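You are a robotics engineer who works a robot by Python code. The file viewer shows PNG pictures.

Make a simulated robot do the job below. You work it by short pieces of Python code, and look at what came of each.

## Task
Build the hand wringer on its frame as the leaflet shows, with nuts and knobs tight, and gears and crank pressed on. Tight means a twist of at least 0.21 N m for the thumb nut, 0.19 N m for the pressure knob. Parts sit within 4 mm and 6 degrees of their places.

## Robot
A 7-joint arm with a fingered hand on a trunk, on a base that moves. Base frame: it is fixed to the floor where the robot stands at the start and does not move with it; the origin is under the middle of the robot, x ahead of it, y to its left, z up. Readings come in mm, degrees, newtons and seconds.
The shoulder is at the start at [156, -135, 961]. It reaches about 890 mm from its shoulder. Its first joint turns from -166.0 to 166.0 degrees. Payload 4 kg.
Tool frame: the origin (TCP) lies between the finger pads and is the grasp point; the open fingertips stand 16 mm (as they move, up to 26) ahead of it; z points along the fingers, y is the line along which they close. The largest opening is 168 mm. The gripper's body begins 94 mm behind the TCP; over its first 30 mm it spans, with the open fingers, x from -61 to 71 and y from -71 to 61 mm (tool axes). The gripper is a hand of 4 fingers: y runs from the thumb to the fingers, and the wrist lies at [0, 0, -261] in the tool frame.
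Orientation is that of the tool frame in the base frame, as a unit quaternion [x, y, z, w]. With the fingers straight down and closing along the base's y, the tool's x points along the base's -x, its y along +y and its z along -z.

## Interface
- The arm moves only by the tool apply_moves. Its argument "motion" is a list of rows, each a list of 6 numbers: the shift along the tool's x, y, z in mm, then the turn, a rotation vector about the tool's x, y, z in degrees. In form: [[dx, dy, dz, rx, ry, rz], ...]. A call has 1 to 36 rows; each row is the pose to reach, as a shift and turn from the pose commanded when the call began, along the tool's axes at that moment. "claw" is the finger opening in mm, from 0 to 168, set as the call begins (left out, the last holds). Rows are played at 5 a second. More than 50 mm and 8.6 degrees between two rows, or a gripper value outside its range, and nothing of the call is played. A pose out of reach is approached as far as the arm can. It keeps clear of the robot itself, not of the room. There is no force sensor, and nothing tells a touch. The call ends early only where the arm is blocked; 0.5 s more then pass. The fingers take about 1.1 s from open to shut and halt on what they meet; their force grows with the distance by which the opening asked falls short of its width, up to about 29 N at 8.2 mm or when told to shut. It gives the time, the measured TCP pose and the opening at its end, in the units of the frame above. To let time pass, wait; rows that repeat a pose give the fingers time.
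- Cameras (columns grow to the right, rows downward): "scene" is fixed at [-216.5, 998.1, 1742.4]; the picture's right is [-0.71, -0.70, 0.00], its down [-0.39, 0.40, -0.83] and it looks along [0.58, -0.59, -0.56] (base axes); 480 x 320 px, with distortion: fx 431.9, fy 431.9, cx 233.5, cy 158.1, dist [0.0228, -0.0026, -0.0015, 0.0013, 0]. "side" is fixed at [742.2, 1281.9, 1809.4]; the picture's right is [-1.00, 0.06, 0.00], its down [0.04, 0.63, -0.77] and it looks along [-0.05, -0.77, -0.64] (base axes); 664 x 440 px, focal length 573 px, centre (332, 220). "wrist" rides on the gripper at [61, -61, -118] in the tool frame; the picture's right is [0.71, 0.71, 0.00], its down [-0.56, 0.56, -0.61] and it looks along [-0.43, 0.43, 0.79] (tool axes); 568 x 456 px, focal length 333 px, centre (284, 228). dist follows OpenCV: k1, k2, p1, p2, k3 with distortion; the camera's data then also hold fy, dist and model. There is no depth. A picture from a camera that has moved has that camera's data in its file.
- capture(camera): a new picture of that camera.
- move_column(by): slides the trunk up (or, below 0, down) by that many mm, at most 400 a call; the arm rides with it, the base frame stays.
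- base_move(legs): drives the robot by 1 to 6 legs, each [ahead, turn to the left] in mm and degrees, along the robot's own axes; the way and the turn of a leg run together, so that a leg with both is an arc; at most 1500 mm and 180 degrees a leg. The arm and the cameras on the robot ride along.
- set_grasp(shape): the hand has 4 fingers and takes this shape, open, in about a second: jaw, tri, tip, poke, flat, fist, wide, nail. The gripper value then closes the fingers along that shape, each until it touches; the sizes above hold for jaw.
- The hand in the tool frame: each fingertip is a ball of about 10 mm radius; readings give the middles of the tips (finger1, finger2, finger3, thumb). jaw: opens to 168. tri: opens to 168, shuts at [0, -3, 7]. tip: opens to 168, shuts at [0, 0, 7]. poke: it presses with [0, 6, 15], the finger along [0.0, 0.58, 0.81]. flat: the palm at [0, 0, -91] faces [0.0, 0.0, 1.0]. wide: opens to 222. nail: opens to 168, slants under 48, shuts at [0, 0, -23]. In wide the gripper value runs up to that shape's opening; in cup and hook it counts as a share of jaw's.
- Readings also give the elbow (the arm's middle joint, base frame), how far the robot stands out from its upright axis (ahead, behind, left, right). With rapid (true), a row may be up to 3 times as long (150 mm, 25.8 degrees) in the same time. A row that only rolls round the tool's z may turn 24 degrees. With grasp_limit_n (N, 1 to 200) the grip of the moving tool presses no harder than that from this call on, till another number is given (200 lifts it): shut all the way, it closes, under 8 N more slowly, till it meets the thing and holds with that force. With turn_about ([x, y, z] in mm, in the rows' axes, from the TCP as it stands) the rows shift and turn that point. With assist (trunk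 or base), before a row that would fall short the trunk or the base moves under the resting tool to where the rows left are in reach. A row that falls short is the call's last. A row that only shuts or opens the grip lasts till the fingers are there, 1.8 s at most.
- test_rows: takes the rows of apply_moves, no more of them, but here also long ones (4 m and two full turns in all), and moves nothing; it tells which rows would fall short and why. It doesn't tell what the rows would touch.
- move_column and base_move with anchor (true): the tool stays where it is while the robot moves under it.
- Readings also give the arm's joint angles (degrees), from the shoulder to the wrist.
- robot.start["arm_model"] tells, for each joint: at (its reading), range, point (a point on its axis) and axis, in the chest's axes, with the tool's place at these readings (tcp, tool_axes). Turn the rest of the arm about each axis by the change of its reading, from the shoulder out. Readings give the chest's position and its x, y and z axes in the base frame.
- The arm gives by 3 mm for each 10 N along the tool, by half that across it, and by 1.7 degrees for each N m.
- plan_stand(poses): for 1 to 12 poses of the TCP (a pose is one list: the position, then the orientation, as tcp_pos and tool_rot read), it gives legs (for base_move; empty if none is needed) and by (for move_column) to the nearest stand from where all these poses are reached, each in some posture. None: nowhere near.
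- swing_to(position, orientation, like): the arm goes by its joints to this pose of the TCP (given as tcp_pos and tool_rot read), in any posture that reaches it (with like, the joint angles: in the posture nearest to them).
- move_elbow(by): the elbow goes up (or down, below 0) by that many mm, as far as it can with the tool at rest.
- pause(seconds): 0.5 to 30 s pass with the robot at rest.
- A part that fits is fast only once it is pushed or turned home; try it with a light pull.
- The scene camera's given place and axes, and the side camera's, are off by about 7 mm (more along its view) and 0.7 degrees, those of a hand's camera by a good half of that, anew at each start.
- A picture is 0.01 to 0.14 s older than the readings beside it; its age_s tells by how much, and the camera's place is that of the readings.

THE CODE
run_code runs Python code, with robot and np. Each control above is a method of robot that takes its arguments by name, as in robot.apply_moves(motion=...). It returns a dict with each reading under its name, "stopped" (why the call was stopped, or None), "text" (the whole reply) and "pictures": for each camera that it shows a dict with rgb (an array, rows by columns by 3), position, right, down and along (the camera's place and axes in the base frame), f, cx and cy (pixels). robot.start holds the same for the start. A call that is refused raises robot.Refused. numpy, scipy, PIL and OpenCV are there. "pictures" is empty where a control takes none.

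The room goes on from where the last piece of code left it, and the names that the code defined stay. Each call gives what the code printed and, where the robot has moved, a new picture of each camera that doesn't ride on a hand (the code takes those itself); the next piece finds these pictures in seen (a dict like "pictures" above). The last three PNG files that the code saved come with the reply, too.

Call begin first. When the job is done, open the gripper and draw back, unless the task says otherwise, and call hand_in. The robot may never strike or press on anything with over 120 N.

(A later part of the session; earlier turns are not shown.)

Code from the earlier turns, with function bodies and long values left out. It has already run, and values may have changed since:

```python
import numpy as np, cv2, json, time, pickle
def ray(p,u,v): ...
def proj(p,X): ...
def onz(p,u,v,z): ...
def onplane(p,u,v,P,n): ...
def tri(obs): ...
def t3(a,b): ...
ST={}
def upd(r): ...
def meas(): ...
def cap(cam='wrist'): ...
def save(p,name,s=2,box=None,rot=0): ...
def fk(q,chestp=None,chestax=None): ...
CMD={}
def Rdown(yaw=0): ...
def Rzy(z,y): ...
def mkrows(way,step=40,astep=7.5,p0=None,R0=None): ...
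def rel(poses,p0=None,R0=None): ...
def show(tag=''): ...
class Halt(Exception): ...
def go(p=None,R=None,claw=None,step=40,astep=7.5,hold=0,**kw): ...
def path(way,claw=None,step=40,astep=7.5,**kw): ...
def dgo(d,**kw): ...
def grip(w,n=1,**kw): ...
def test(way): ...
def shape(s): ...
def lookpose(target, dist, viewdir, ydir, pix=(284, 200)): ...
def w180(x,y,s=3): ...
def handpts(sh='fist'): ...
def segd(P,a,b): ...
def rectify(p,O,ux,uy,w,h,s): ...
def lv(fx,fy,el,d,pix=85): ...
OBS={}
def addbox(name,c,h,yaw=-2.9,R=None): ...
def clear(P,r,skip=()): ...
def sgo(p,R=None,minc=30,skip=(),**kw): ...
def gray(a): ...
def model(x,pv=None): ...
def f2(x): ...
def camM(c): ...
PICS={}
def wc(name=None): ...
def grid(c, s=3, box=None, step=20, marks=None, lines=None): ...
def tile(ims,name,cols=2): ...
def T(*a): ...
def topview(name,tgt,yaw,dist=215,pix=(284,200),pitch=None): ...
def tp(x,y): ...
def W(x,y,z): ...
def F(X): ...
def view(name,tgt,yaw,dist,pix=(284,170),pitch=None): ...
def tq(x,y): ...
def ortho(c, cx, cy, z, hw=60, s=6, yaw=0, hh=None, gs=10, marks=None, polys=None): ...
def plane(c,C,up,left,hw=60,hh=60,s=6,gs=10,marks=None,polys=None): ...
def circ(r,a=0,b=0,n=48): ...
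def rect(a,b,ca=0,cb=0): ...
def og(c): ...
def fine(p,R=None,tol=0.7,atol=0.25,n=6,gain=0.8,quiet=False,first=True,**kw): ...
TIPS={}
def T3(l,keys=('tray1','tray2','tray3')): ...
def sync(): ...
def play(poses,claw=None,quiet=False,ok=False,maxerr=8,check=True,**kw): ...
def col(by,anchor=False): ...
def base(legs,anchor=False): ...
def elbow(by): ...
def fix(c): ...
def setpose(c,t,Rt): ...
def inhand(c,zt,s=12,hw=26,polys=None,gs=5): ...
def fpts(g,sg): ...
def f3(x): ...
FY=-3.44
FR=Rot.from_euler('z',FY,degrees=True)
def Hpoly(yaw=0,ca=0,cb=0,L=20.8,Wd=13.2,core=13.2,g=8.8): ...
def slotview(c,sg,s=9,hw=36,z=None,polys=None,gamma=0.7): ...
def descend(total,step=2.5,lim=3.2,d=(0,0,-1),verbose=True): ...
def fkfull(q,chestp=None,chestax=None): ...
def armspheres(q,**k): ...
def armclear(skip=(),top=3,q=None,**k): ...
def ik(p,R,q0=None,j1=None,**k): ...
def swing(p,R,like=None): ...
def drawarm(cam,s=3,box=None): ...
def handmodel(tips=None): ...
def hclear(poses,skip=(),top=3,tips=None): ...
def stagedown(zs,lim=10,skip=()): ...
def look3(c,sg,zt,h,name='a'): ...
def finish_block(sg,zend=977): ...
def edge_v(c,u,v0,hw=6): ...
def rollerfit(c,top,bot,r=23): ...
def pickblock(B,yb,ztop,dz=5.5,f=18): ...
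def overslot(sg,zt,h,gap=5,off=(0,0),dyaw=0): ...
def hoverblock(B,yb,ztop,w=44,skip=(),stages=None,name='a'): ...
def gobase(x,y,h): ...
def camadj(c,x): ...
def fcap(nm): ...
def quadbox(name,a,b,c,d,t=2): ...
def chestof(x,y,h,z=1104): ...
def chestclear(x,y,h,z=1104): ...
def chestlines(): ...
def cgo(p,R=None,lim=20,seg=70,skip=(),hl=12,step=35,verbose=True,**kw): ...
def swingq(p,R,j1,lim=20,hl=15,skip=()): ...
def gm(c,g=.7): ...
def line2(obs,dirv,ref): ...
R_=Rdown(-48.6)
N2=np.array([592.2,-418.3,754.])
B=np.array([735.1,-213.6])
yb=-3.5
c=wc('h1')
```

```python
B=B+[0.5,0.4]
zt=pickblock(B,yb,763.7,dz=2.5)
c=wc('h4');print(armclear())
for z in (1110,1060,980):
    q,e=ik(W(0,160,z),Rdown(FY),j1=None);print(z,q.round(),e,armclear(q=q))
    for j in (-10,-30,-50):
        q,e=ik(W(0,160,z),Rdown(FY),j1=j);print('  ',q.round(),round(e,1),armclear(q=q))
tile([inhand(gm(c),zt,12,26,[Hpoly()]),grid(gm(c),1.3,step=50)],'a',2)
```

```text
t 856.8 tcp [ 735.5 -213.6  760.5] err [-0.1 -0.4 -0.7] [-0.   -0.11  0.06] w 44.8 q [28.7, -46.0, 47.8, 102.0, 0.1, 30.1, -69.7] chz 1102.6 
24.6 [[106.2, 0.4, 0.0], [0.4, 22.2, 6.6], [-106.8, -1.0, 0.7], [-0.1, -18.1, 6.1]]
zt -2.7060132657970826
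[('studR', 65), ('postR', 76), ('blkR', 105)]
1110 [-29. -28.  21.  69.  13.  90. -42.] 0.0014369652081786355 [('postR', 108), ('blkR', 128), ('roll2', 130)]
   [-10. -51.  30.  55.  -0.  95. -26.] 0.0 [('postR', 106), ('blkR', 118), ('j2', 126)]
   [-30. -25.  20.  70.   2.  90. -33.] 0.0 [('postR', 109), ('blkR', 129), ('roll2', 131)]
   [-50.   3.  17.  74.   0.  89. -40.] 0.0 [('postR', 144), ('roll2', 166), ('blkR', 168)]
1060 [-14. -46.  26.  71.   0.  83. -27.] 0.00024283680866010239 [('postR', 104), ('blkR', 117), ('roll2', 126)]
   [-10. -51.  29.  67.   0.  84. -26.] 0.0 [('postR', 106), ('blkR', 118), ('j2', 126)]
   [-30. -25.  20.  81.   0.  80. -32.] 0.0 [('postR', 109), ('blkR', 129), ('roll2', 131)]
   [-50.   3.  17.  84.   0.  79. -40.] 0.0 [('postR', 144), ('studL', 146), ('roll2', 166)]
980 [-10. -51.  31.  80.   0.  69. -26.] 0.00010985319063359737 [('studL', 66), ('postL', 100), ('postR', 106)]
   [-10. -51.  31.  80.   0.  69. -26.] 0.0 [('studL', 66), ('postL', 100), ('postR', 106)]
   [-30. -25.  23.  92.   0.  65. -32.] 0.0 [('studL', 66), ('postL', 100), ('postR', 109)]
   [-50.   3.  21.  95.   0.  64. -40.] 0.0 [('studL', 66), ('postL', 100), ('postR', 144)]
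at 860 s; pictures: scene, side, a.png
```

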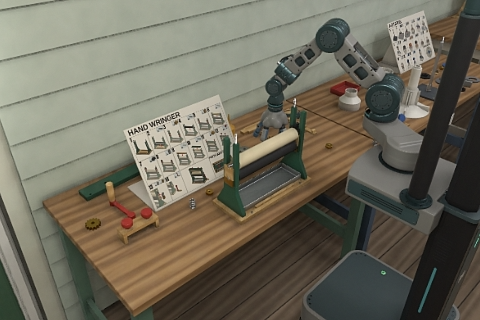

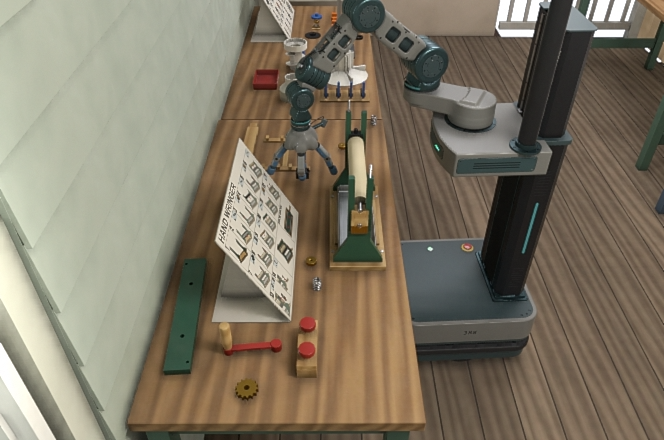

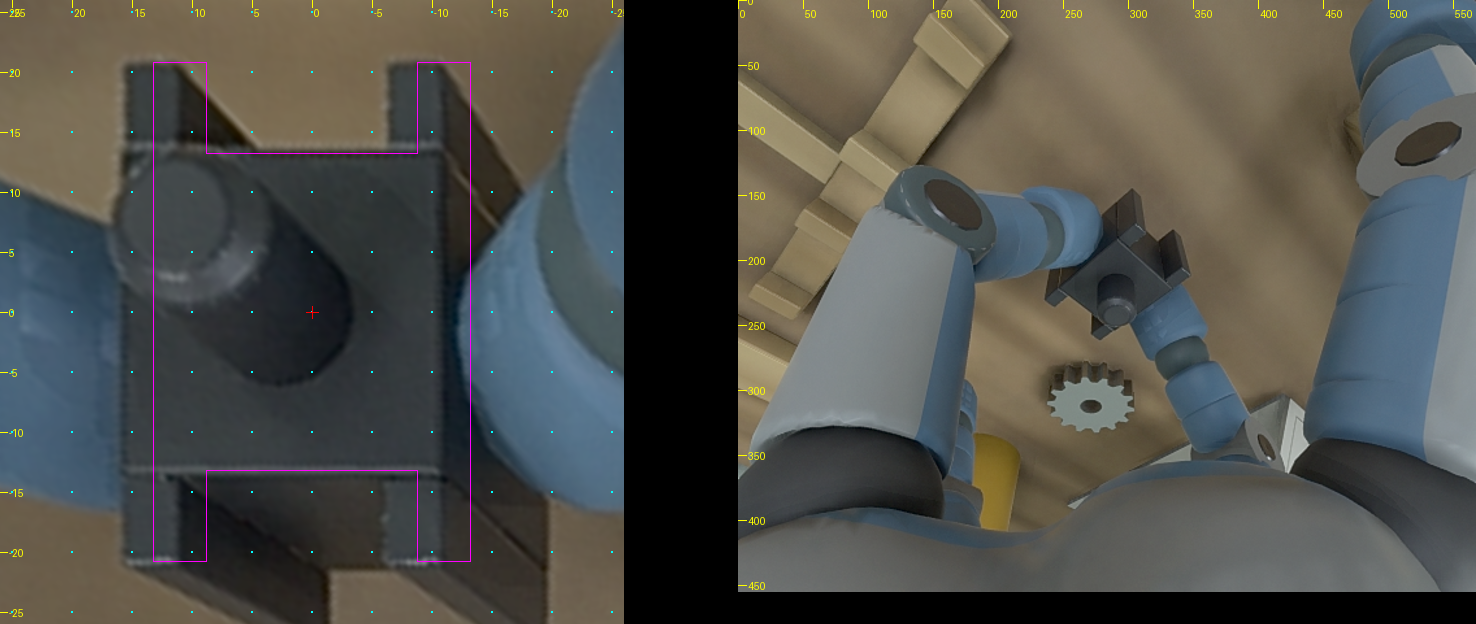

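```python
cgo([745,-235,900],verbose=False,hl=8)
swingq([745,-235,1120],Rdown(FY),20)
swingq(W(0,160-2.4,1115),Rdown(FY),-35)
c=overslot(1,zt,24.5,off=(0,-2.4));print(ST['joint angles'])
```

```text
plan [ 20. -31.  13.  78.  -0.  89. -76.] ('studR', 123) ('j1', 62)
swing t 863.8 tcp [ 745.2 -236.3 1120.1] err [ 0.2 -1.3  0.1] [-0.01 -0.23  0.  ] w 24.3 q [20.7, -32.1, 13.5, 77.0, 0.9, 89.4, -76.6] chz 1100.7 
[('table', 148), ('postR', 161), ('j1', 165)]
plan [-35. -18.  19.  71.   0.  91. -34.] ('postR', 111) ('studL', 40)
swing t 866.0 tcp [ 595.9  167.4 1113.9] err [-1.1 -0.6 -1.1] [-0.01 -0.23  0.  ] w 24.3 q [-33.6, -22.2, 19.2, 70.6, 12.5, 90.1, -43.7] chz 1102.9 
[('postR', 114), ('blkR', 135), ('roll2', 136)]
[  -0.37  157.83 1054.67] [('postR', 124), ('blkR', 133), ('j1', 137)]
[3.8, -70.9, 40.4, 49.8, 23.4, 89.7, -43.3]
at 869 s; pictures: scene, side, a.png
```

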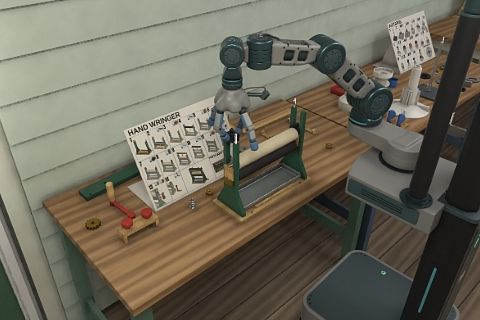

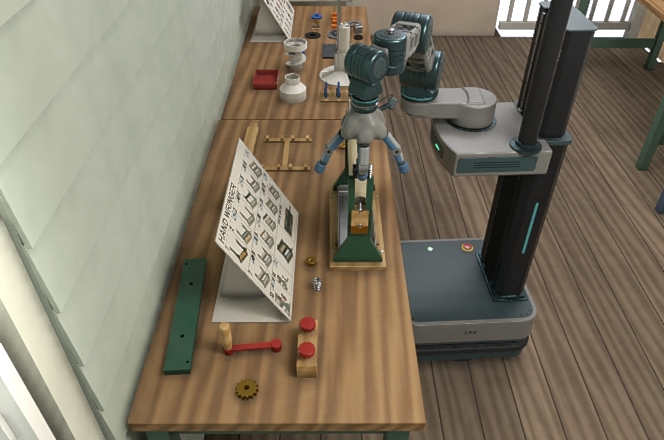

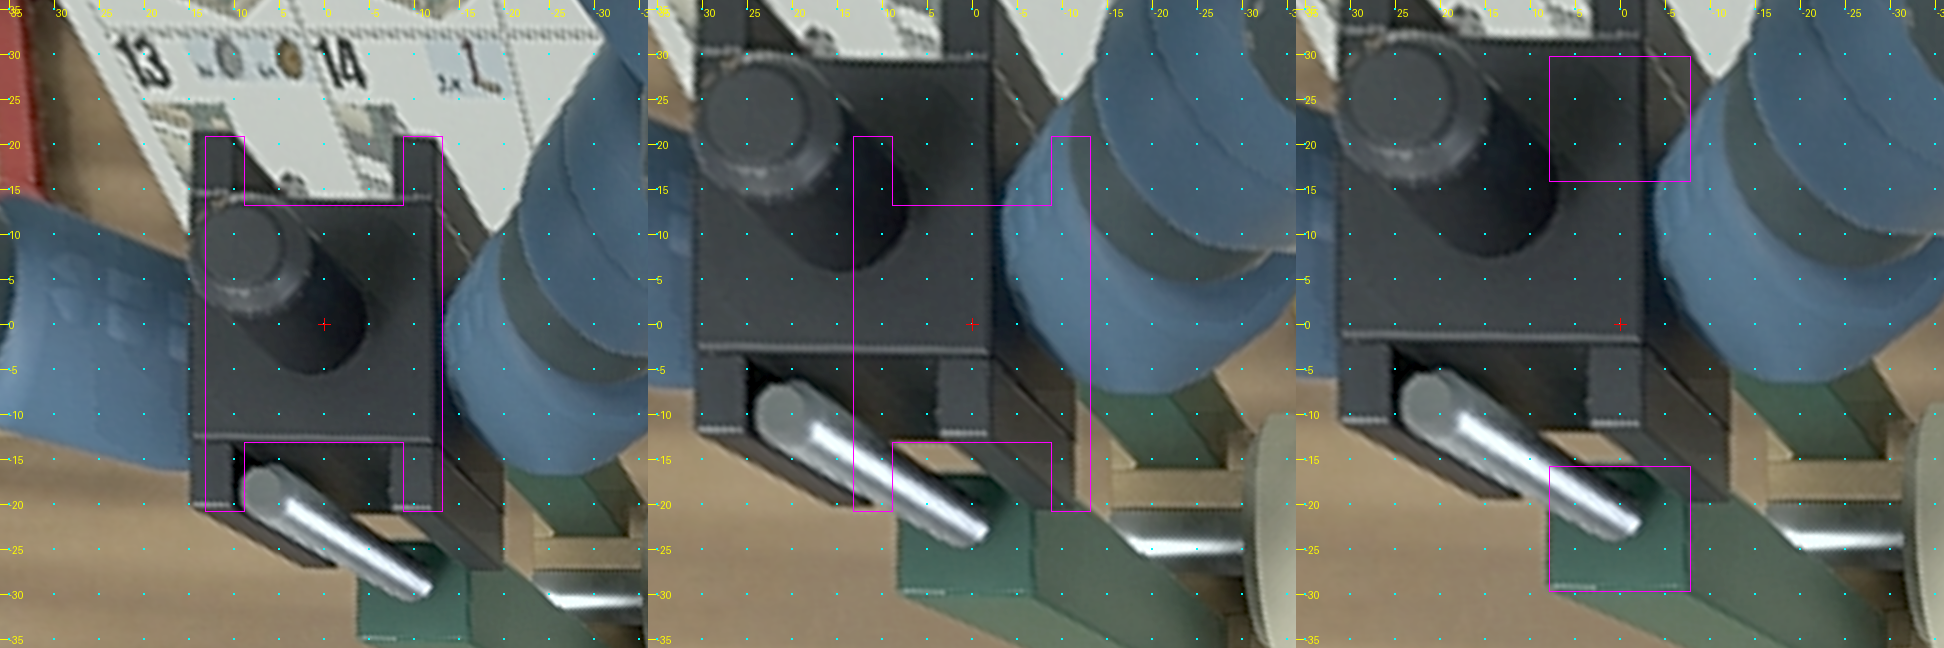

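```python
dgo(FR.apply([0,0.6,0]),quiet=True)
ok=descend(17.5);print(ok,ST['joint angles'])
c=wc('s2');look3(c,1,zt,24.5)
```

```text
[   0.7   158.95 1053.1 ] [0.7  0.75 0.21] [-0.23 -0.11  0.12] 24.3
[  -0.91  159.15 1050.3 ] [-0.91  0.95 -0.09] [-0.23 -0.11  0.12] 24.3
[  -0.63  157.87 1047.9 ] [-0.63 -0.33  0.01] [-0.   -0.11  0.  ] 24.3
[  -0.84  159.56 1045.6 ] [-0.84  1.36  0.21] [-0.12 -0.11  0.  ] 24.3
[  -0.09  158.8  1044.6 ] [-0.09  0.6   1.71] [-0.12 -0.11  0.  ] 24.3
[  -0.29  158.79 1041.6 ] [-0.29  0.59  1.21] [-0.12 -0.11  0.  ] 24.3
[  -0.02  157.7  1038.2 ] [-0.02 -0.5   0.31] [-0.   -0.11 -0.11] 24.3
True [8.3, -76.0, 44.8, 45.4, 23.9, 89.7, -43.2]
at 874 s; pictures: scene, side, a.png
```

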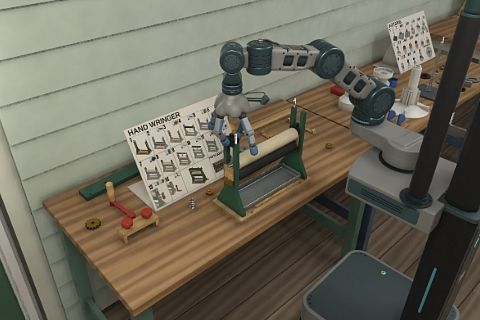

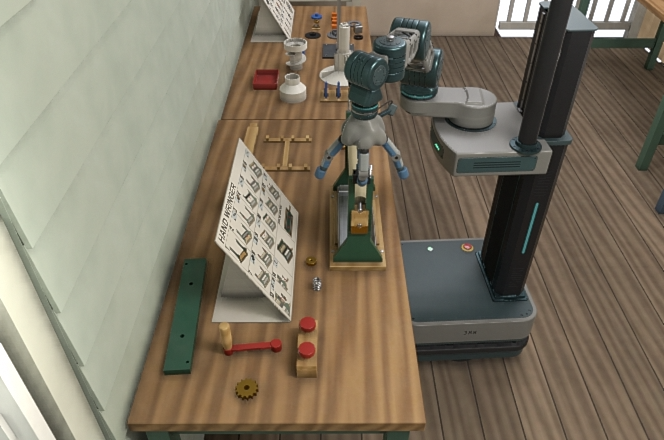

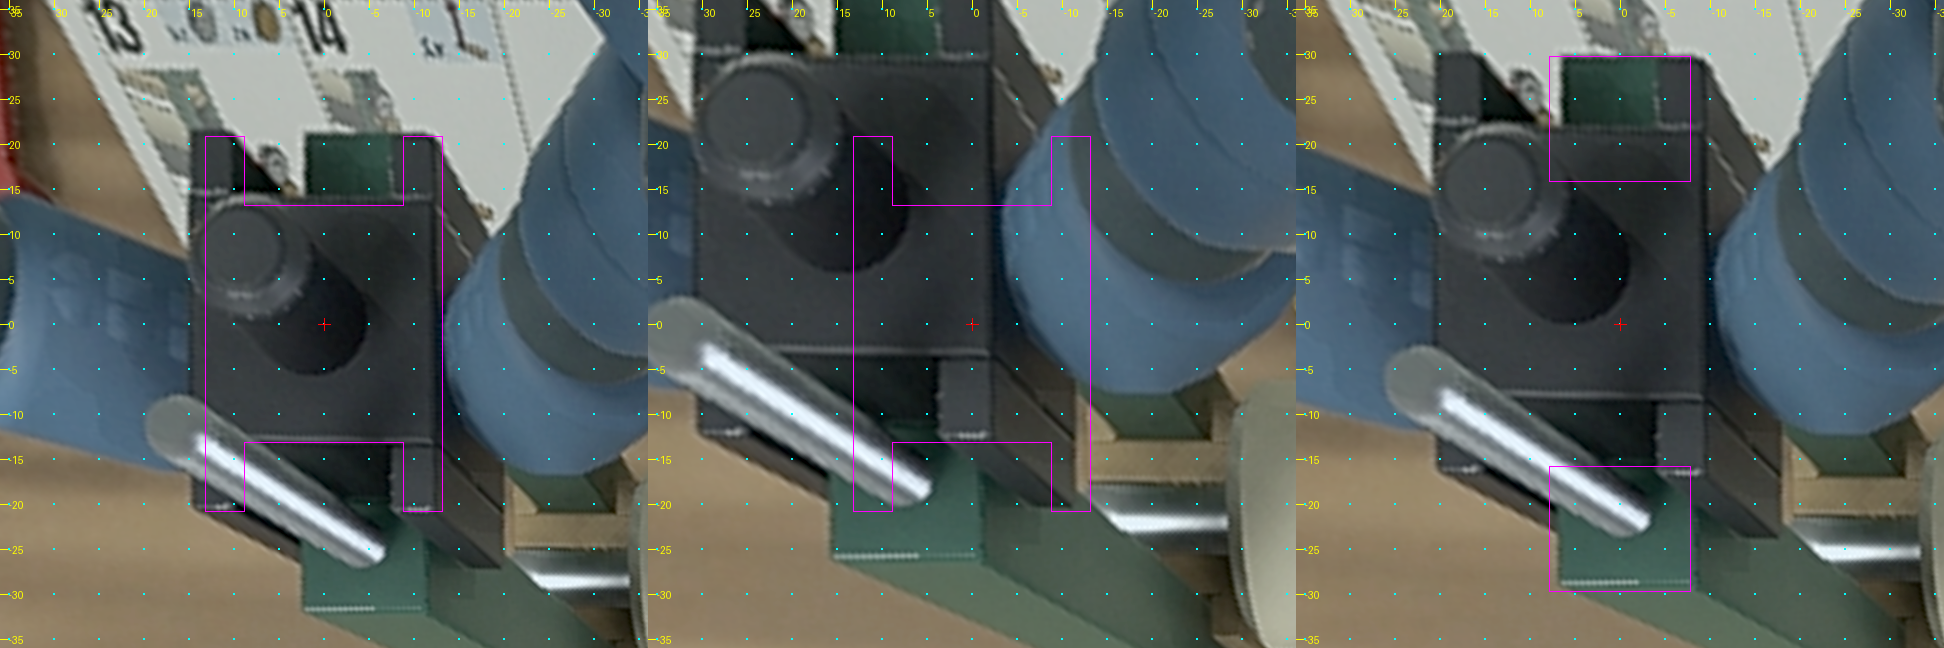

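```python
print(test([(np.r_[CMD['p'][:2],980],CMD['R'])])[:300])
for i in range(5):
    ok=descend(8,4);print(ST['joint angles'],ST['chest position'][2],armclear(top=1))
    if not ok: break
```

```text
every row is in reach
fingertips at the last pose, as now bent (base frame): [[500.0, 174.0, 975.0], [598.0, 190.0, 975.0], [694.0, 163.0, 975.0], [596.0, 150.0, 974.0]]
[  -0.48  158.58 1035.3 ] [-0.48  0.38  1.41] [-0.12 -0.11 -0.11] 24.3
[   0.58  159.34 1030.7 ] [0.58 1.14 0.81] [-0.   -0.11 -0.11] 24.4
[10.7, -78.6, 47.3, 43.0, 24.1, 89.7, -43.1] 1104.9 [('studL', 116)]
[  -0.29  157.09 1027.  ] [-0.29 -1.11  1.11] [-0.   -0.11 -0.11] 25.1
[   0.43  158.53 1021.4 ] [ 0.43  0.33 -0.49] [-0.11  0.    0.12] 25.4
[12.6, -80.6, 49.4, 40.8, 24.2, 89.7, -43.2] 1104.9 [('studL', 108)]
[  -0.06  158.3  1019.2 ] [-0.06  0.1   1.31] [0.   0.   0.12] 25.5
[  -1.38  158.62 1014.3 ] [-1.38  0.42  0.41] [-0.11  0.    0.12] 25.5
[14.1, -82.2, 51.3, 39.0, 24.2, 89.8, -43.2] 1104.9 [('studL', 100)]
[  -0.3   158.99 1009.6 ] [-0.3   0.79 -0.29] [-0.11  0.   -0.11] 25.5
[  -0.83  159.46 1005.9 ] [-0.83  1.26  0.01] [-0.11  0.    0.  ] 25.5
[15.7, -83.8, 53.6, 36.7, 24.3, 89.8, -43.2] 1104.9 [('studL', 91)]
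[   1.3   158.98 1002.3 ] [1.3  0.78 0.41] [-0.23 -0.11 -0.11] 24.7
[  0.5  158.94 998.4 ] [0.5  0.74 0.51] [-0.11  0.    0.  ] 24.7
[16.9, -85.0, 55.4, 34.8, 24.3, 89.8, -43.2] 1104.9 [('studL', 84)]
at 880 s; pictures: scene, side
```

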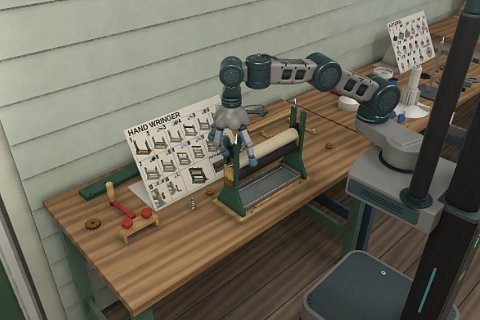

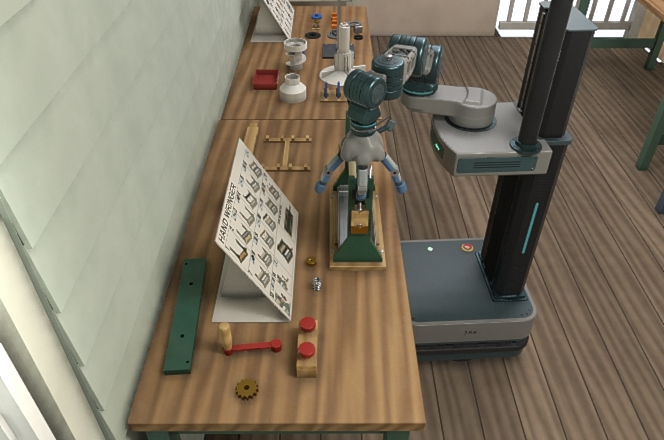

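```python
ok=descend(18,3);print(ok)
grip(48,4);c=wc('s4')
go(W(0,158.5,1115),step=15,quiet=True);print(ST['joint angles'])
c2=wc('s5')
addbox('blkL',W(0,160,960),[21,14,25],FY)
tile([grid(gm(c),1.6,step=50),grid(gm(c2),1.6,step=50)],'a',2)
```

```text
[ -0.06 158.4  995.3 ] [-0.06  0.2   0.41] [-0.11  0.    0.  ] 24.7
[  0.84 158.36 990.6 ] [ 0.84  0.16 -1.29] [-0.   -0.11 -0.11] 24.7
[  0.23 160.12 990.2 ] [0.23 1.92 1.31] [-0.12 -0.11  0.  ] 24.3
[  2.05 158.23 986.2 ] [2.05 0.03 0.31] [-0.12 -0.11  0.  ] 24.3
[  1.64 158.3  981.8 ] [ 1.64  0.1  -1.09] [-0.12 -0.11  0.  ] 24.3
[  0.71 157.15 980.7 ] [ 0.71 -1.05  0.81] [-0.   -0.11  0.  ] 24.3
True
 t 885.0 tcp [598.3 168.7 981.4] err [1.45 0.11 1.51] [-0.   -0.11  0.  ] w 47.3 q [19.9, -88.0, 59.7, 30.5, 24.3, 89.8, -43.2] chz 1104.9 
[-33.5, -22.3, 19.5, 70.2, 11.5, 90.3, -42.8]
at 888 s; pictures: scene, side, a.png
```

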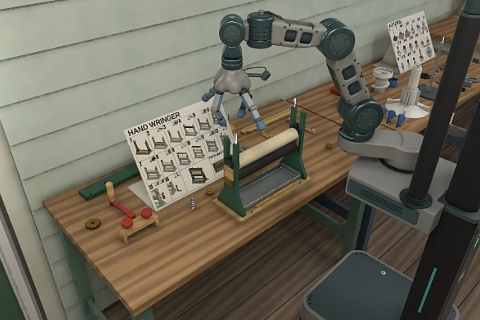

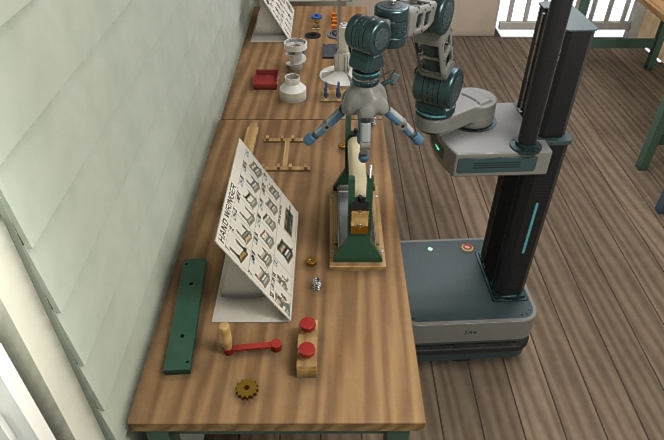

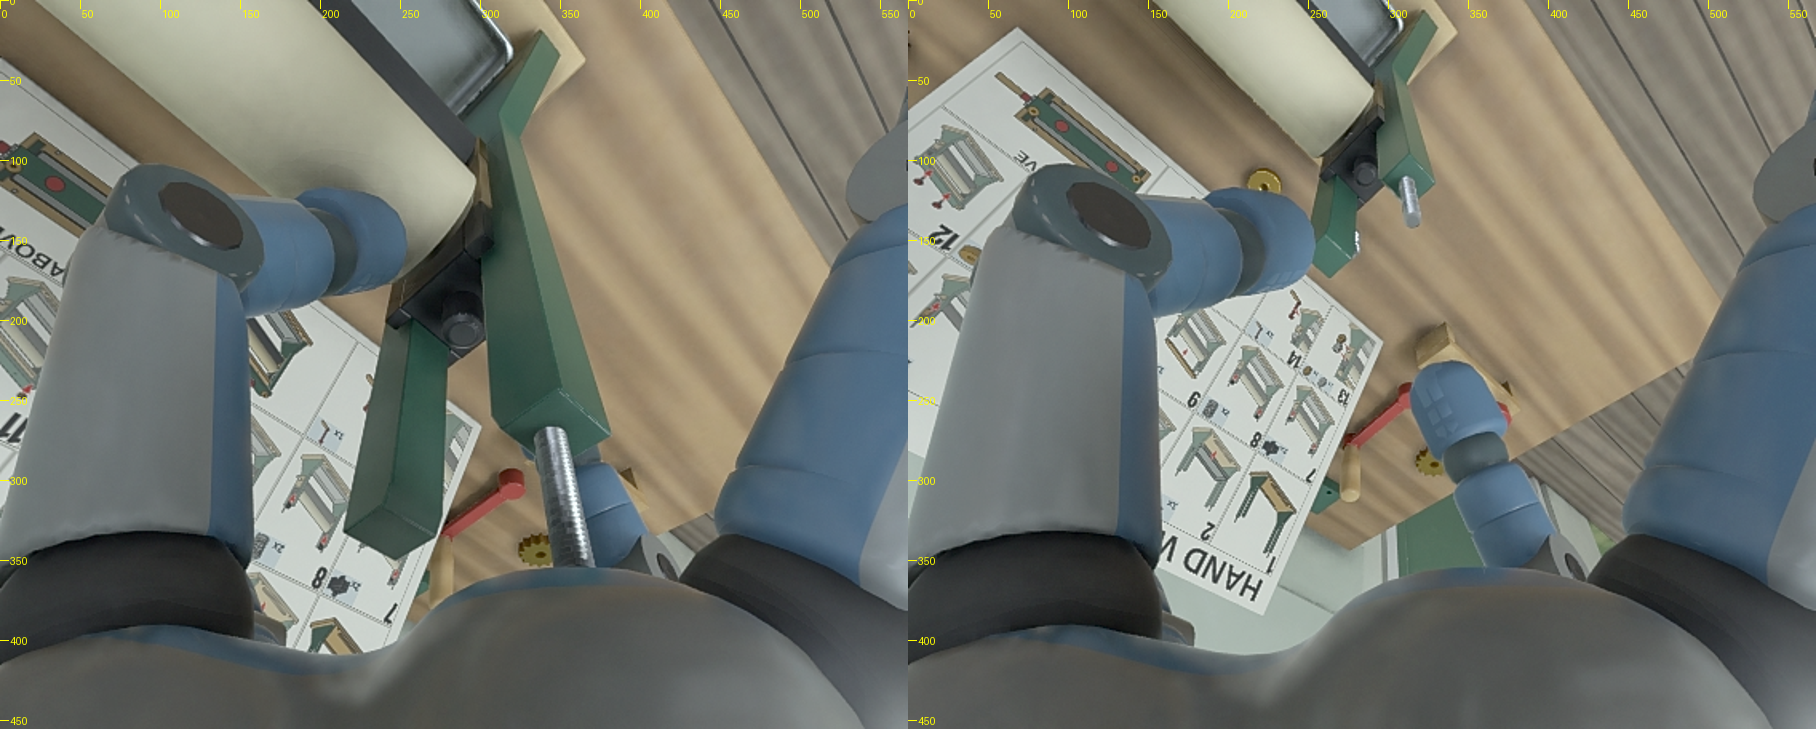

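```python
X,e=tri([(PICS['s4'],463/1.6,330/1.6),(PICS['s5'],456/1.6,174/1.6)]);print(F(X),e)
swingq([560,-400,1110],Rdown(-20),40)
S2_=np.array([464.5,-578,771.])
for yw in (0,-45,-90,-135,45):
    q,e=ik([*S2_[:2],768],Rdown(yw),j1=75);print(yw,q.round(),round(e,1),armclear(q=q),hclear([([*S2_[:2],768],Rdown(yw))],skip=('table','spr2'),tips=TIPS['tip',35]))
swingq([470,-560,880],Rdown(-48),70)
c=wc('p1')
tile([grid(gm(c),1.7,step=50,marks=[S2_]),ortho(gm(c),*S2_,30,12,-3.6,30,gs=5,polys=[circ(10)])],'a',2)
```

```text
[ -0.2  157.83 976.89] [0.69, 0.69]
plan [ 40. -28. -22. 117.   0.  85. -82.] ('postR', 109) ('studL', 44)
swing t 890.3 tcp [ 560.4 -400.3 1109.3] err [ 0.4 -0.3 -0.7] [ 0.09 -0.13 -0.03] w 47.3 q [40.1, -28.4, -21.8, 116.8, -1.2, 84.8, -81.1] chz 1103.8 
[('table', 161), ('postR', 202), ('j1', 214)]
0 [  75.  -36.   34.  135.   -0.   12. -129.] 0.0 [('nb', 107), ('spr2', 144), ('table', 179)] [('nb', 82), ('nut2', 135), ('rack', 139)]
-45 [ 75. -36.  34. 135.  -0.  12. -84.] 0.0 [('nb', 107), ('spr2', 144), ('table', 179)] [('nb', 71), ('nut2', 120), ('rack', 187)]
-90 [ 75. -36.  34. 135.  -0.  12. -39.] 0.0 [('nb', 107), ('spr2', 144), ('table', 179)] [('nb', 30), ('nut2', 106), ('rack', 189)]
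-135 [ 75. -36.  34. 135.  -0.  12.   6.] 0.0 [('nb', 107), ('spr2', 144), ('table', 179)] [('nut2', 57), ('nb', 70), ('rack', 134)]
45 [  81.  -46.   35.  132.    0.   14. -171.] 0.5 [('nb', 107), ('spr2', 144), ('table', 179)] [('nut2', 57), ('nb', 58), ('rack', 134)]
plan [ 70. -33.   7. 140.  -0.  33. -80.] ('nb', 139) ('nb', 84)
swing t 891.9 tcp [ 472.6 -560.1  879.6] err [ 2.6 -0.1 -0.4] [-0.1   0.05 -0.05] w 47.3 q [68.9, -30.8, 6.4, 139.9, 0.1, 33.7, -80.5] chz 1103.6 
[('nb', 138), ('table', 195), ('spr2', 230)]
at 892 s; pictures: scene, side, a.png
```

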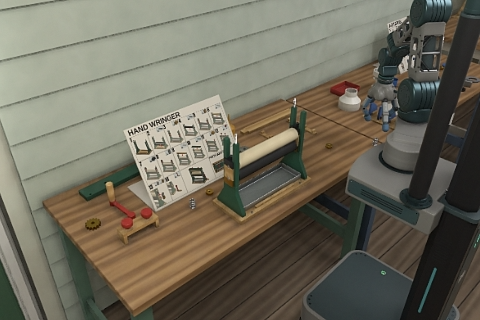

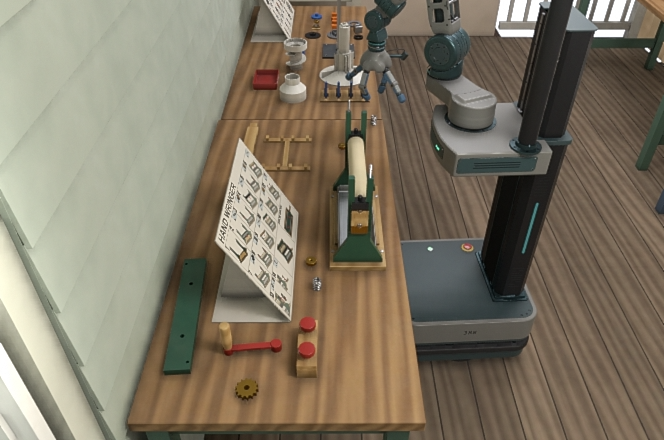

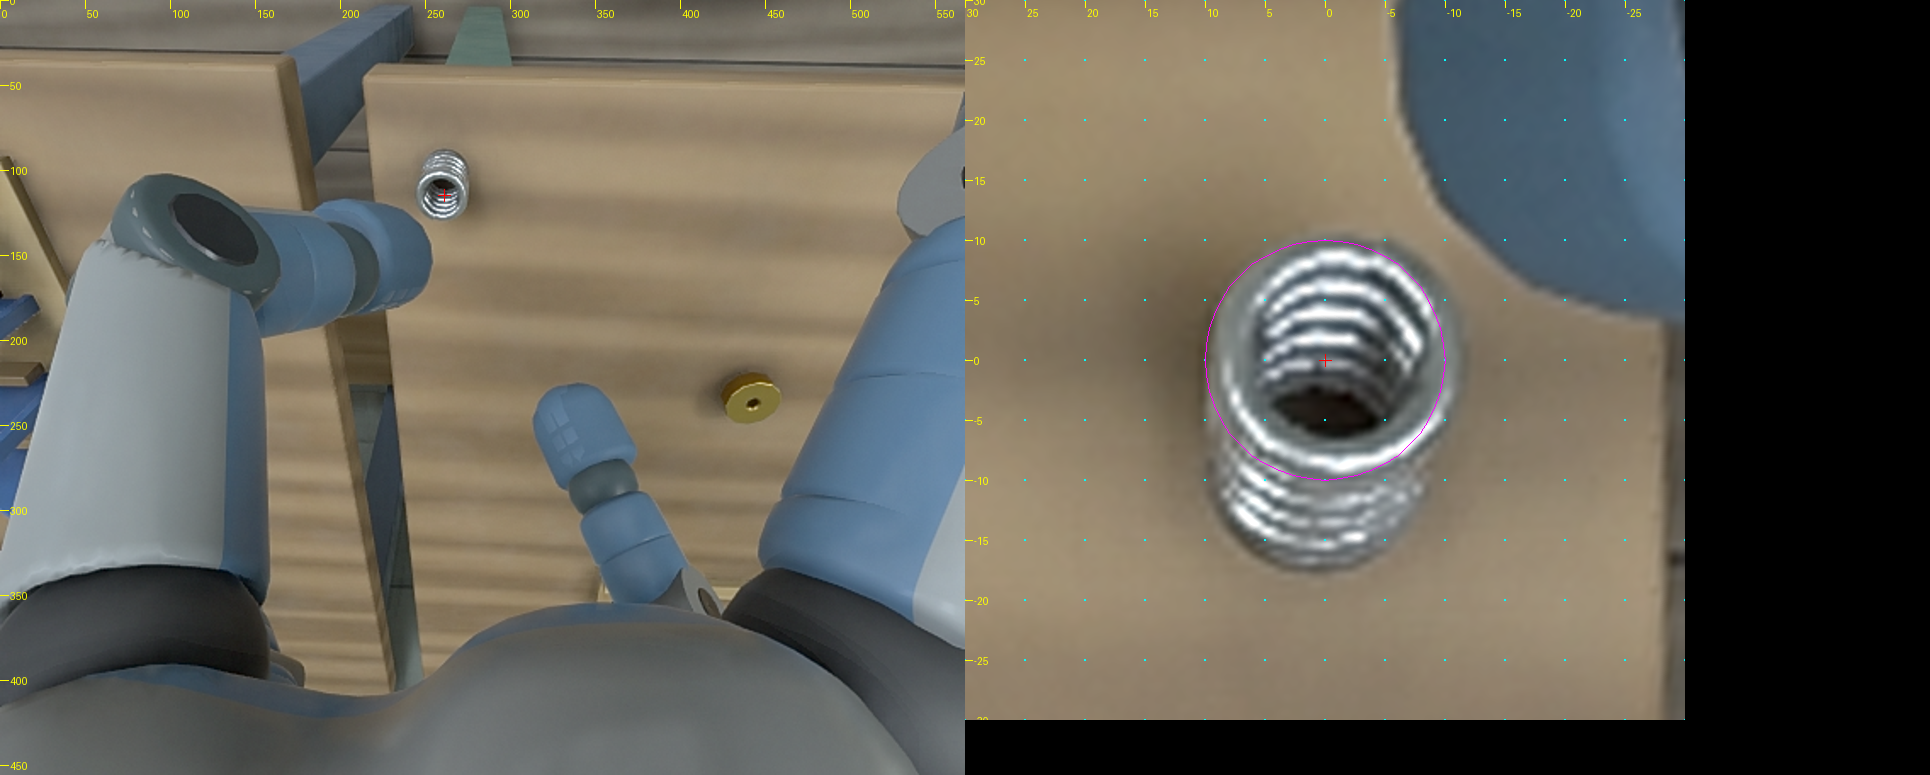

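```python
Rp=Rdown(-48);grip(38,3,quiet=True)
S2_=np.array([464.8,-579,770.])
go([*S2_[:2],830],Rp,step=20,quiet=True);go([*S2_[:2],797],Rp,step=10,hold=1)
c=wc('p2');print(armclear())
tile([grid(gm(c),1.7,step=50,marks=[S2_]),ortho(gm(c),*S2_,30,12,-3.6,30,gs=5,polys=[circ(10.2)])],'a',2)
```

```text
t 895.3 tcp [ 463.8 -577.9  797. ] err [-1.   1.1  0. ] [-0.21  0.09  0.1 ] w 37.3 q [70.1, -28.9, 26.0, 137.8, 0.2, 16.2, -83.7] chz 1103.6 
[('nb', 106), ('spr2', 174), ('table', 198)]
at 895 s; pictures: scene, side, a.png
```

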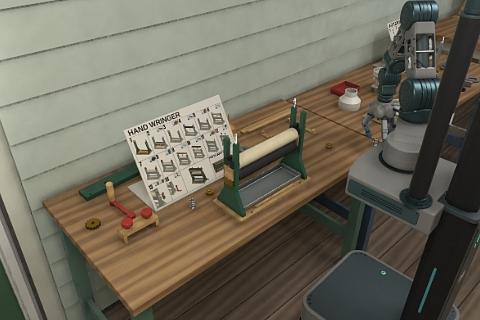

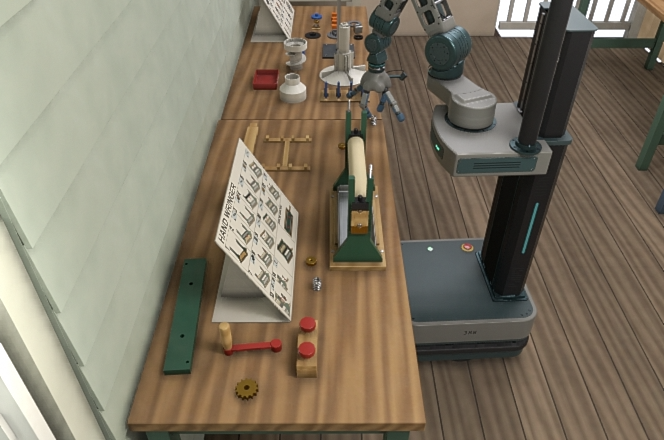

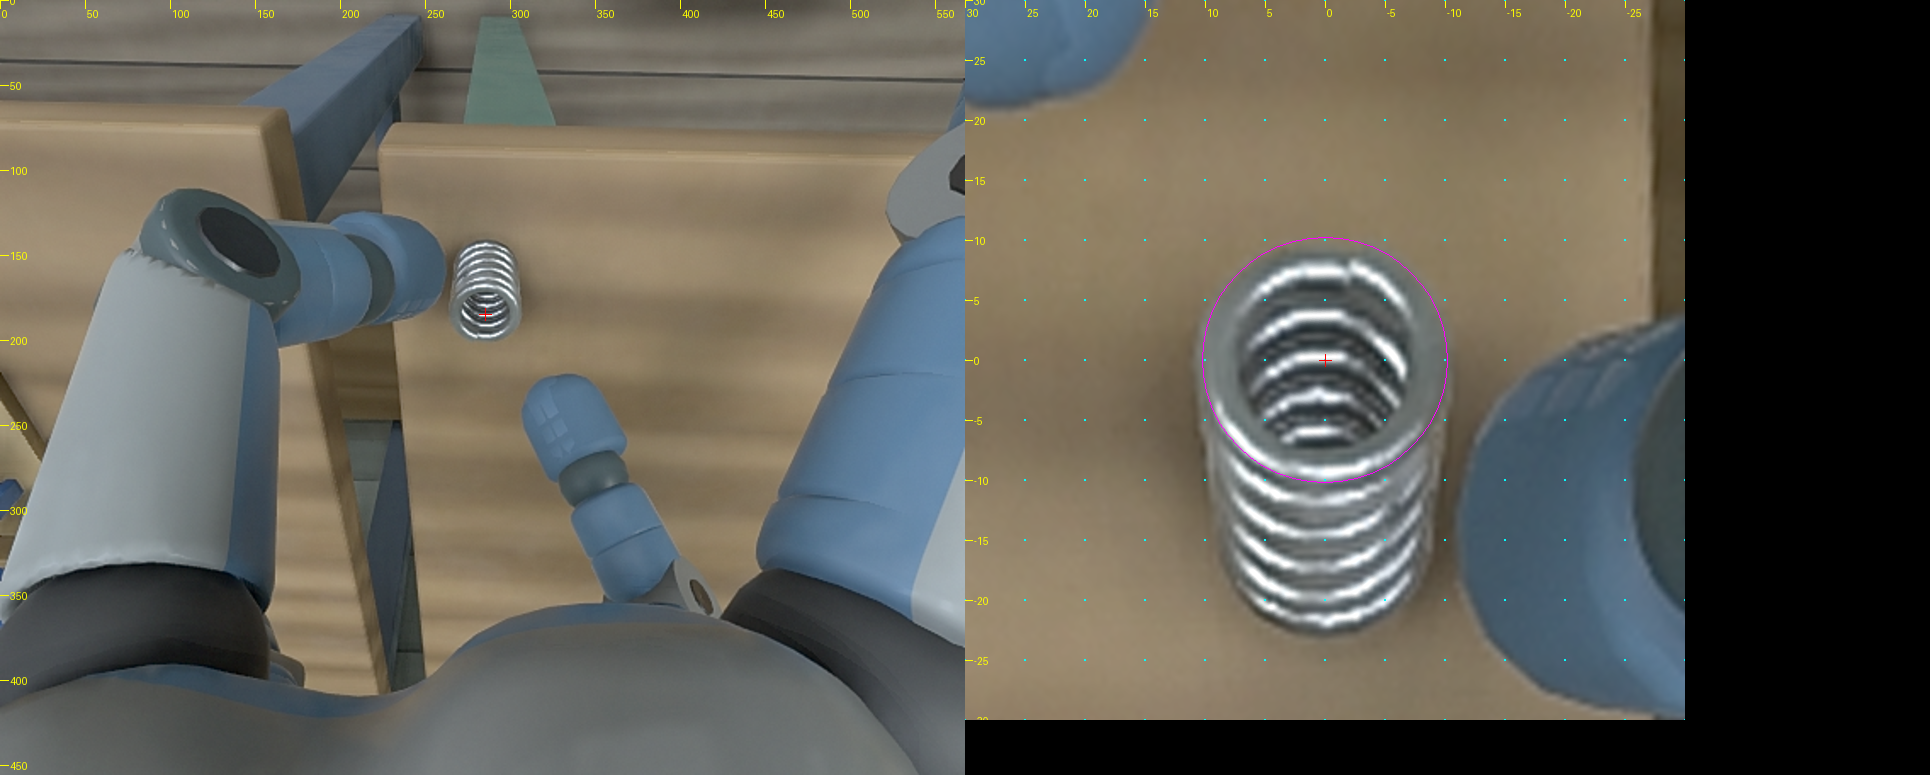

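```python
S2_=np.array([464.9,-578.9,769.])
go([*S2_[:2],767],Rp,step=6,hold=1)
c0=wc('p3')
grip(0,3,grasp_limit_n=10,quiet=True);print(ST['grip_width'],ST['fingertips'])
c1=wc('p4');zt=(c1['tcp'][2]+CMD['p'][2])/2-769;print(zt)
dgo([0,0,32],step=8,hold=1)
c2=wc('p5')
tile([inhand(gm(c0),zt,12,26,[circ(10.3)]),inhand(gm(c2),zt,12,26,[circ(10.3)]),inhand(gm(c2),zt+29.5,12,26,[circ(10.3)])],'a',3)
```

```text
t 897.1 tcp [ 464.2 -579.6  767. ] err [-0.7 -0.7  0. ] [-0.21  0.09 -0.16] w 37.3 q [70.0, -28.5, 33.1, 136.1, 0.2, 10.7, -83.9] chz 1103.6 
17.8 [[107.1, 0.3, 1.5], [0.6, 17.9, 5.6], [-106.6, 0.1, 1.3], [-0.2, -16.0, 6.4]]
-1.635212984505415
 t 900.4 tcp [ 465.2 -579.4  800.2] err [ 0.3 -0.5  1.2] [-0.16  0.2   0.1 ] w 17.8 q [69.9, -28.4, 25.6, 137.5, 0.2, 16.8, -84.0] chz 1103.6
at 900 s; pictures: scene, side, a.png
```

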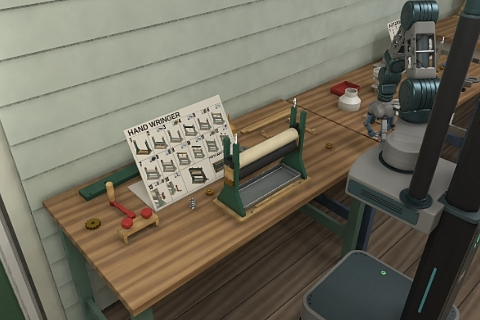

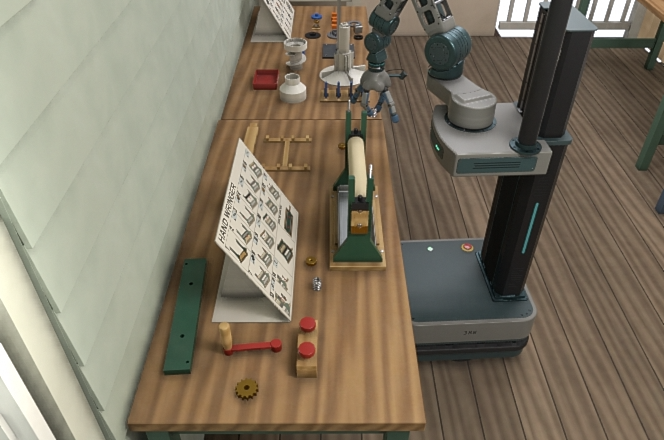

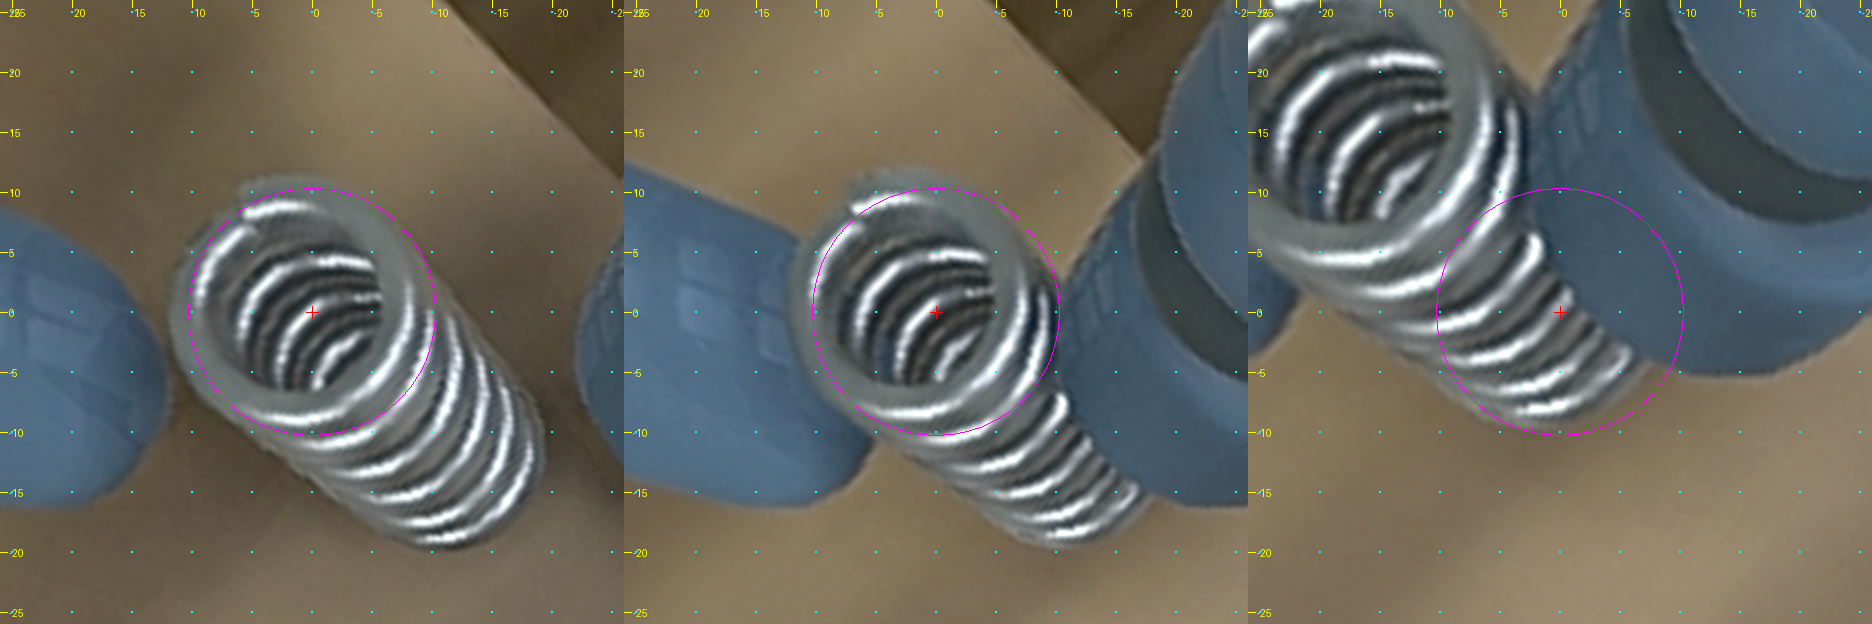

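```python
del OBS['spr2']
go([470,-560,900],Rp,step=25,quiet=True)
swingq([560,-400,1110],Rdown(-20),45)
swingq(W(-0.7,-161.5,1112),Rdown(FY),25)
swingq(W(-0.7,-161.5,1066),Rdown(FY),25,hl=3)
c=wc('q1');print(F(c['tcp']),ST['joint angles'])
tile([inhand(gm(c),zt+29.5,9,36,[circ(10.3)]),slotview(c,-1),slotview(c,-1,z=974,polys=[circ(4),circ(6)])],'a',3)
```

```text
plan [ 45. -37. -20. 116.   0.  85. -78.] ('nb', 139) ('nb', 98)
swing t 903.7 tcp [ 561.  -400.1 1110.3] err [ 1.  -0.1  0.3] [ 0.02  0.11 -0.03] w 17.7 q [46.6, -39.6, -19.4, 114.7, 0.6, 84.6, -78.0] chz 1103.6 
[('table', 166), ('postR', 222), ('j1', 233)]
plan [ 25. -64. -11. 108.  -0.  84. -48.] ('table', 152) ('studR', 33)
swing t 905.1 tcp [ 577.2 -151.1 1111.9] err [ 0.2 -0.6 -0.1] [-0.11  0.    0.  ] w 17.7 q [23.1, -62.0, -12.5, 108.6, 1.6, 84.1, -49.8] chz 1104.0 
[('table', 152), ('j1', 171), ('postR', 173)]
plan [ 25. -64. -11. 116.   0.  75. -48.] ('table', 152) ('studR', 11)
swing t 906.0 tcp [ 577.2 -150.5 1066.6] err [0.2 0.  0.6] [0.   0.11 0.  ] w 17.7 q [24.2, -62.6, -11.2, 116.4, 0.0, 74.9, -48.6] chz 1104.0 
[('table', 152), ('studR', 153), ('j1', 173)]
[  -0.85 -160.99 1065.97] [24.2, -62.6, -11.2, 116.4, 0.0, 74.9, -48.6]
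at 906 s; pictures: scene, side, a.png
```

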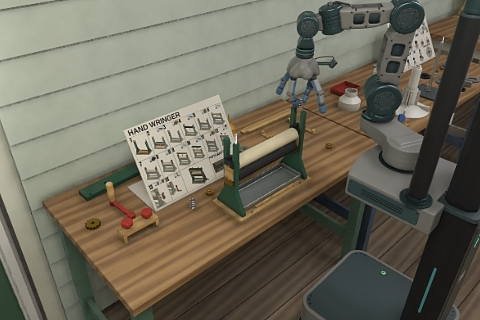

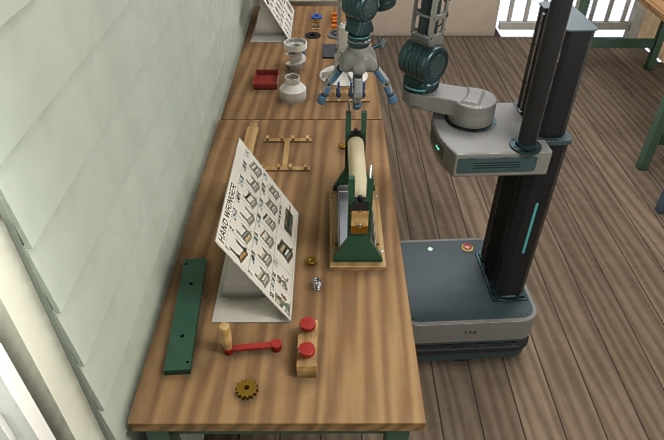

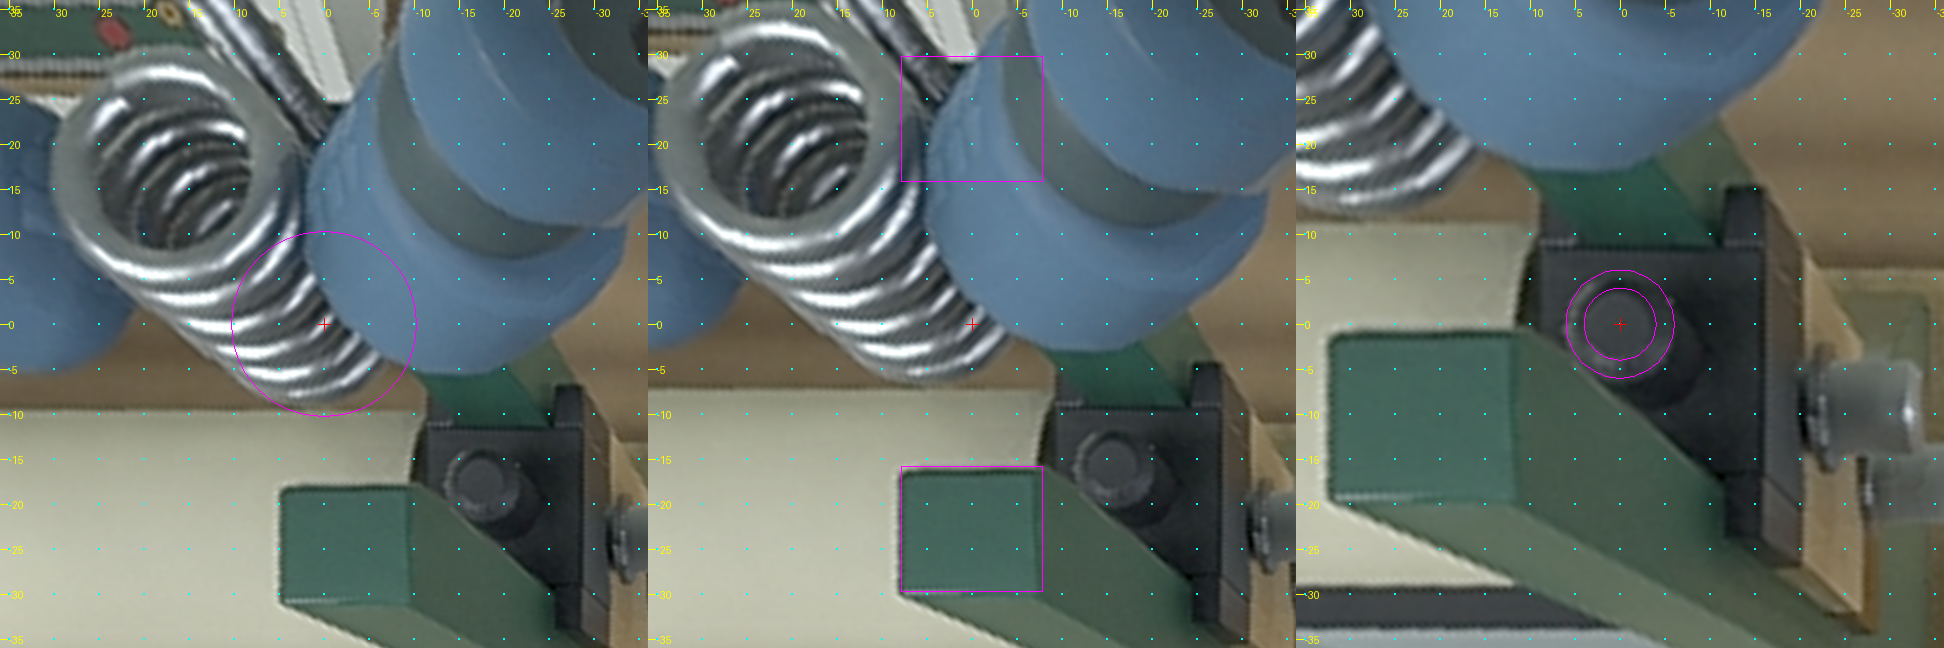

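```python
dgo(FR.apply([0,0.3,0]),quiet=True)
ok=descend(60,10);c=wc('q2');print(F(c['tcp']),ST['joint angles'])
tile([inhand(gm(c),zt+29.5,9,36,[circ(10.3)]),slotview(c,-1,z=974,polys=[circ(4),circ(6)]),grid(gm(c),1.14,step=50)],'a',3)
```

```text
[  -0.79 -162.82 1057.6 ] [-0.12 -1.61  1.6 ] [0.   0.11 0.  ] 17.7
[  -1.2  -162.65 1045.4 ] [-0.53 -1.43 -0.6 ] [0.   0.11 0.  ] 17.7
[  -1.06 -161.64 1037.1 ] [-0.39 -0.42  1.1 ] [0.   0.11 0.  ] 17.7
[  -0.26 -158.28 1027.3 ] [0.41 2.93 1.3 ] [0.   0.11 0.  ] 17.7
[  -0.95 -160.23 1016.7 ] [-0.28  0.99  0.7 ] [0. 0. 0.] 17.7
[  -1.72 -160.67 1006.1 ] [-1.05  0.54  0.1 ] [0.   0.11 0.  ] 17.7
[  -2.12 -159.74 1006.38] [24.6, -63.6, -7.8, 125.4, 0.0, 62.5, -48.0]
at 911 s; pictures: scene, side, a.png
```

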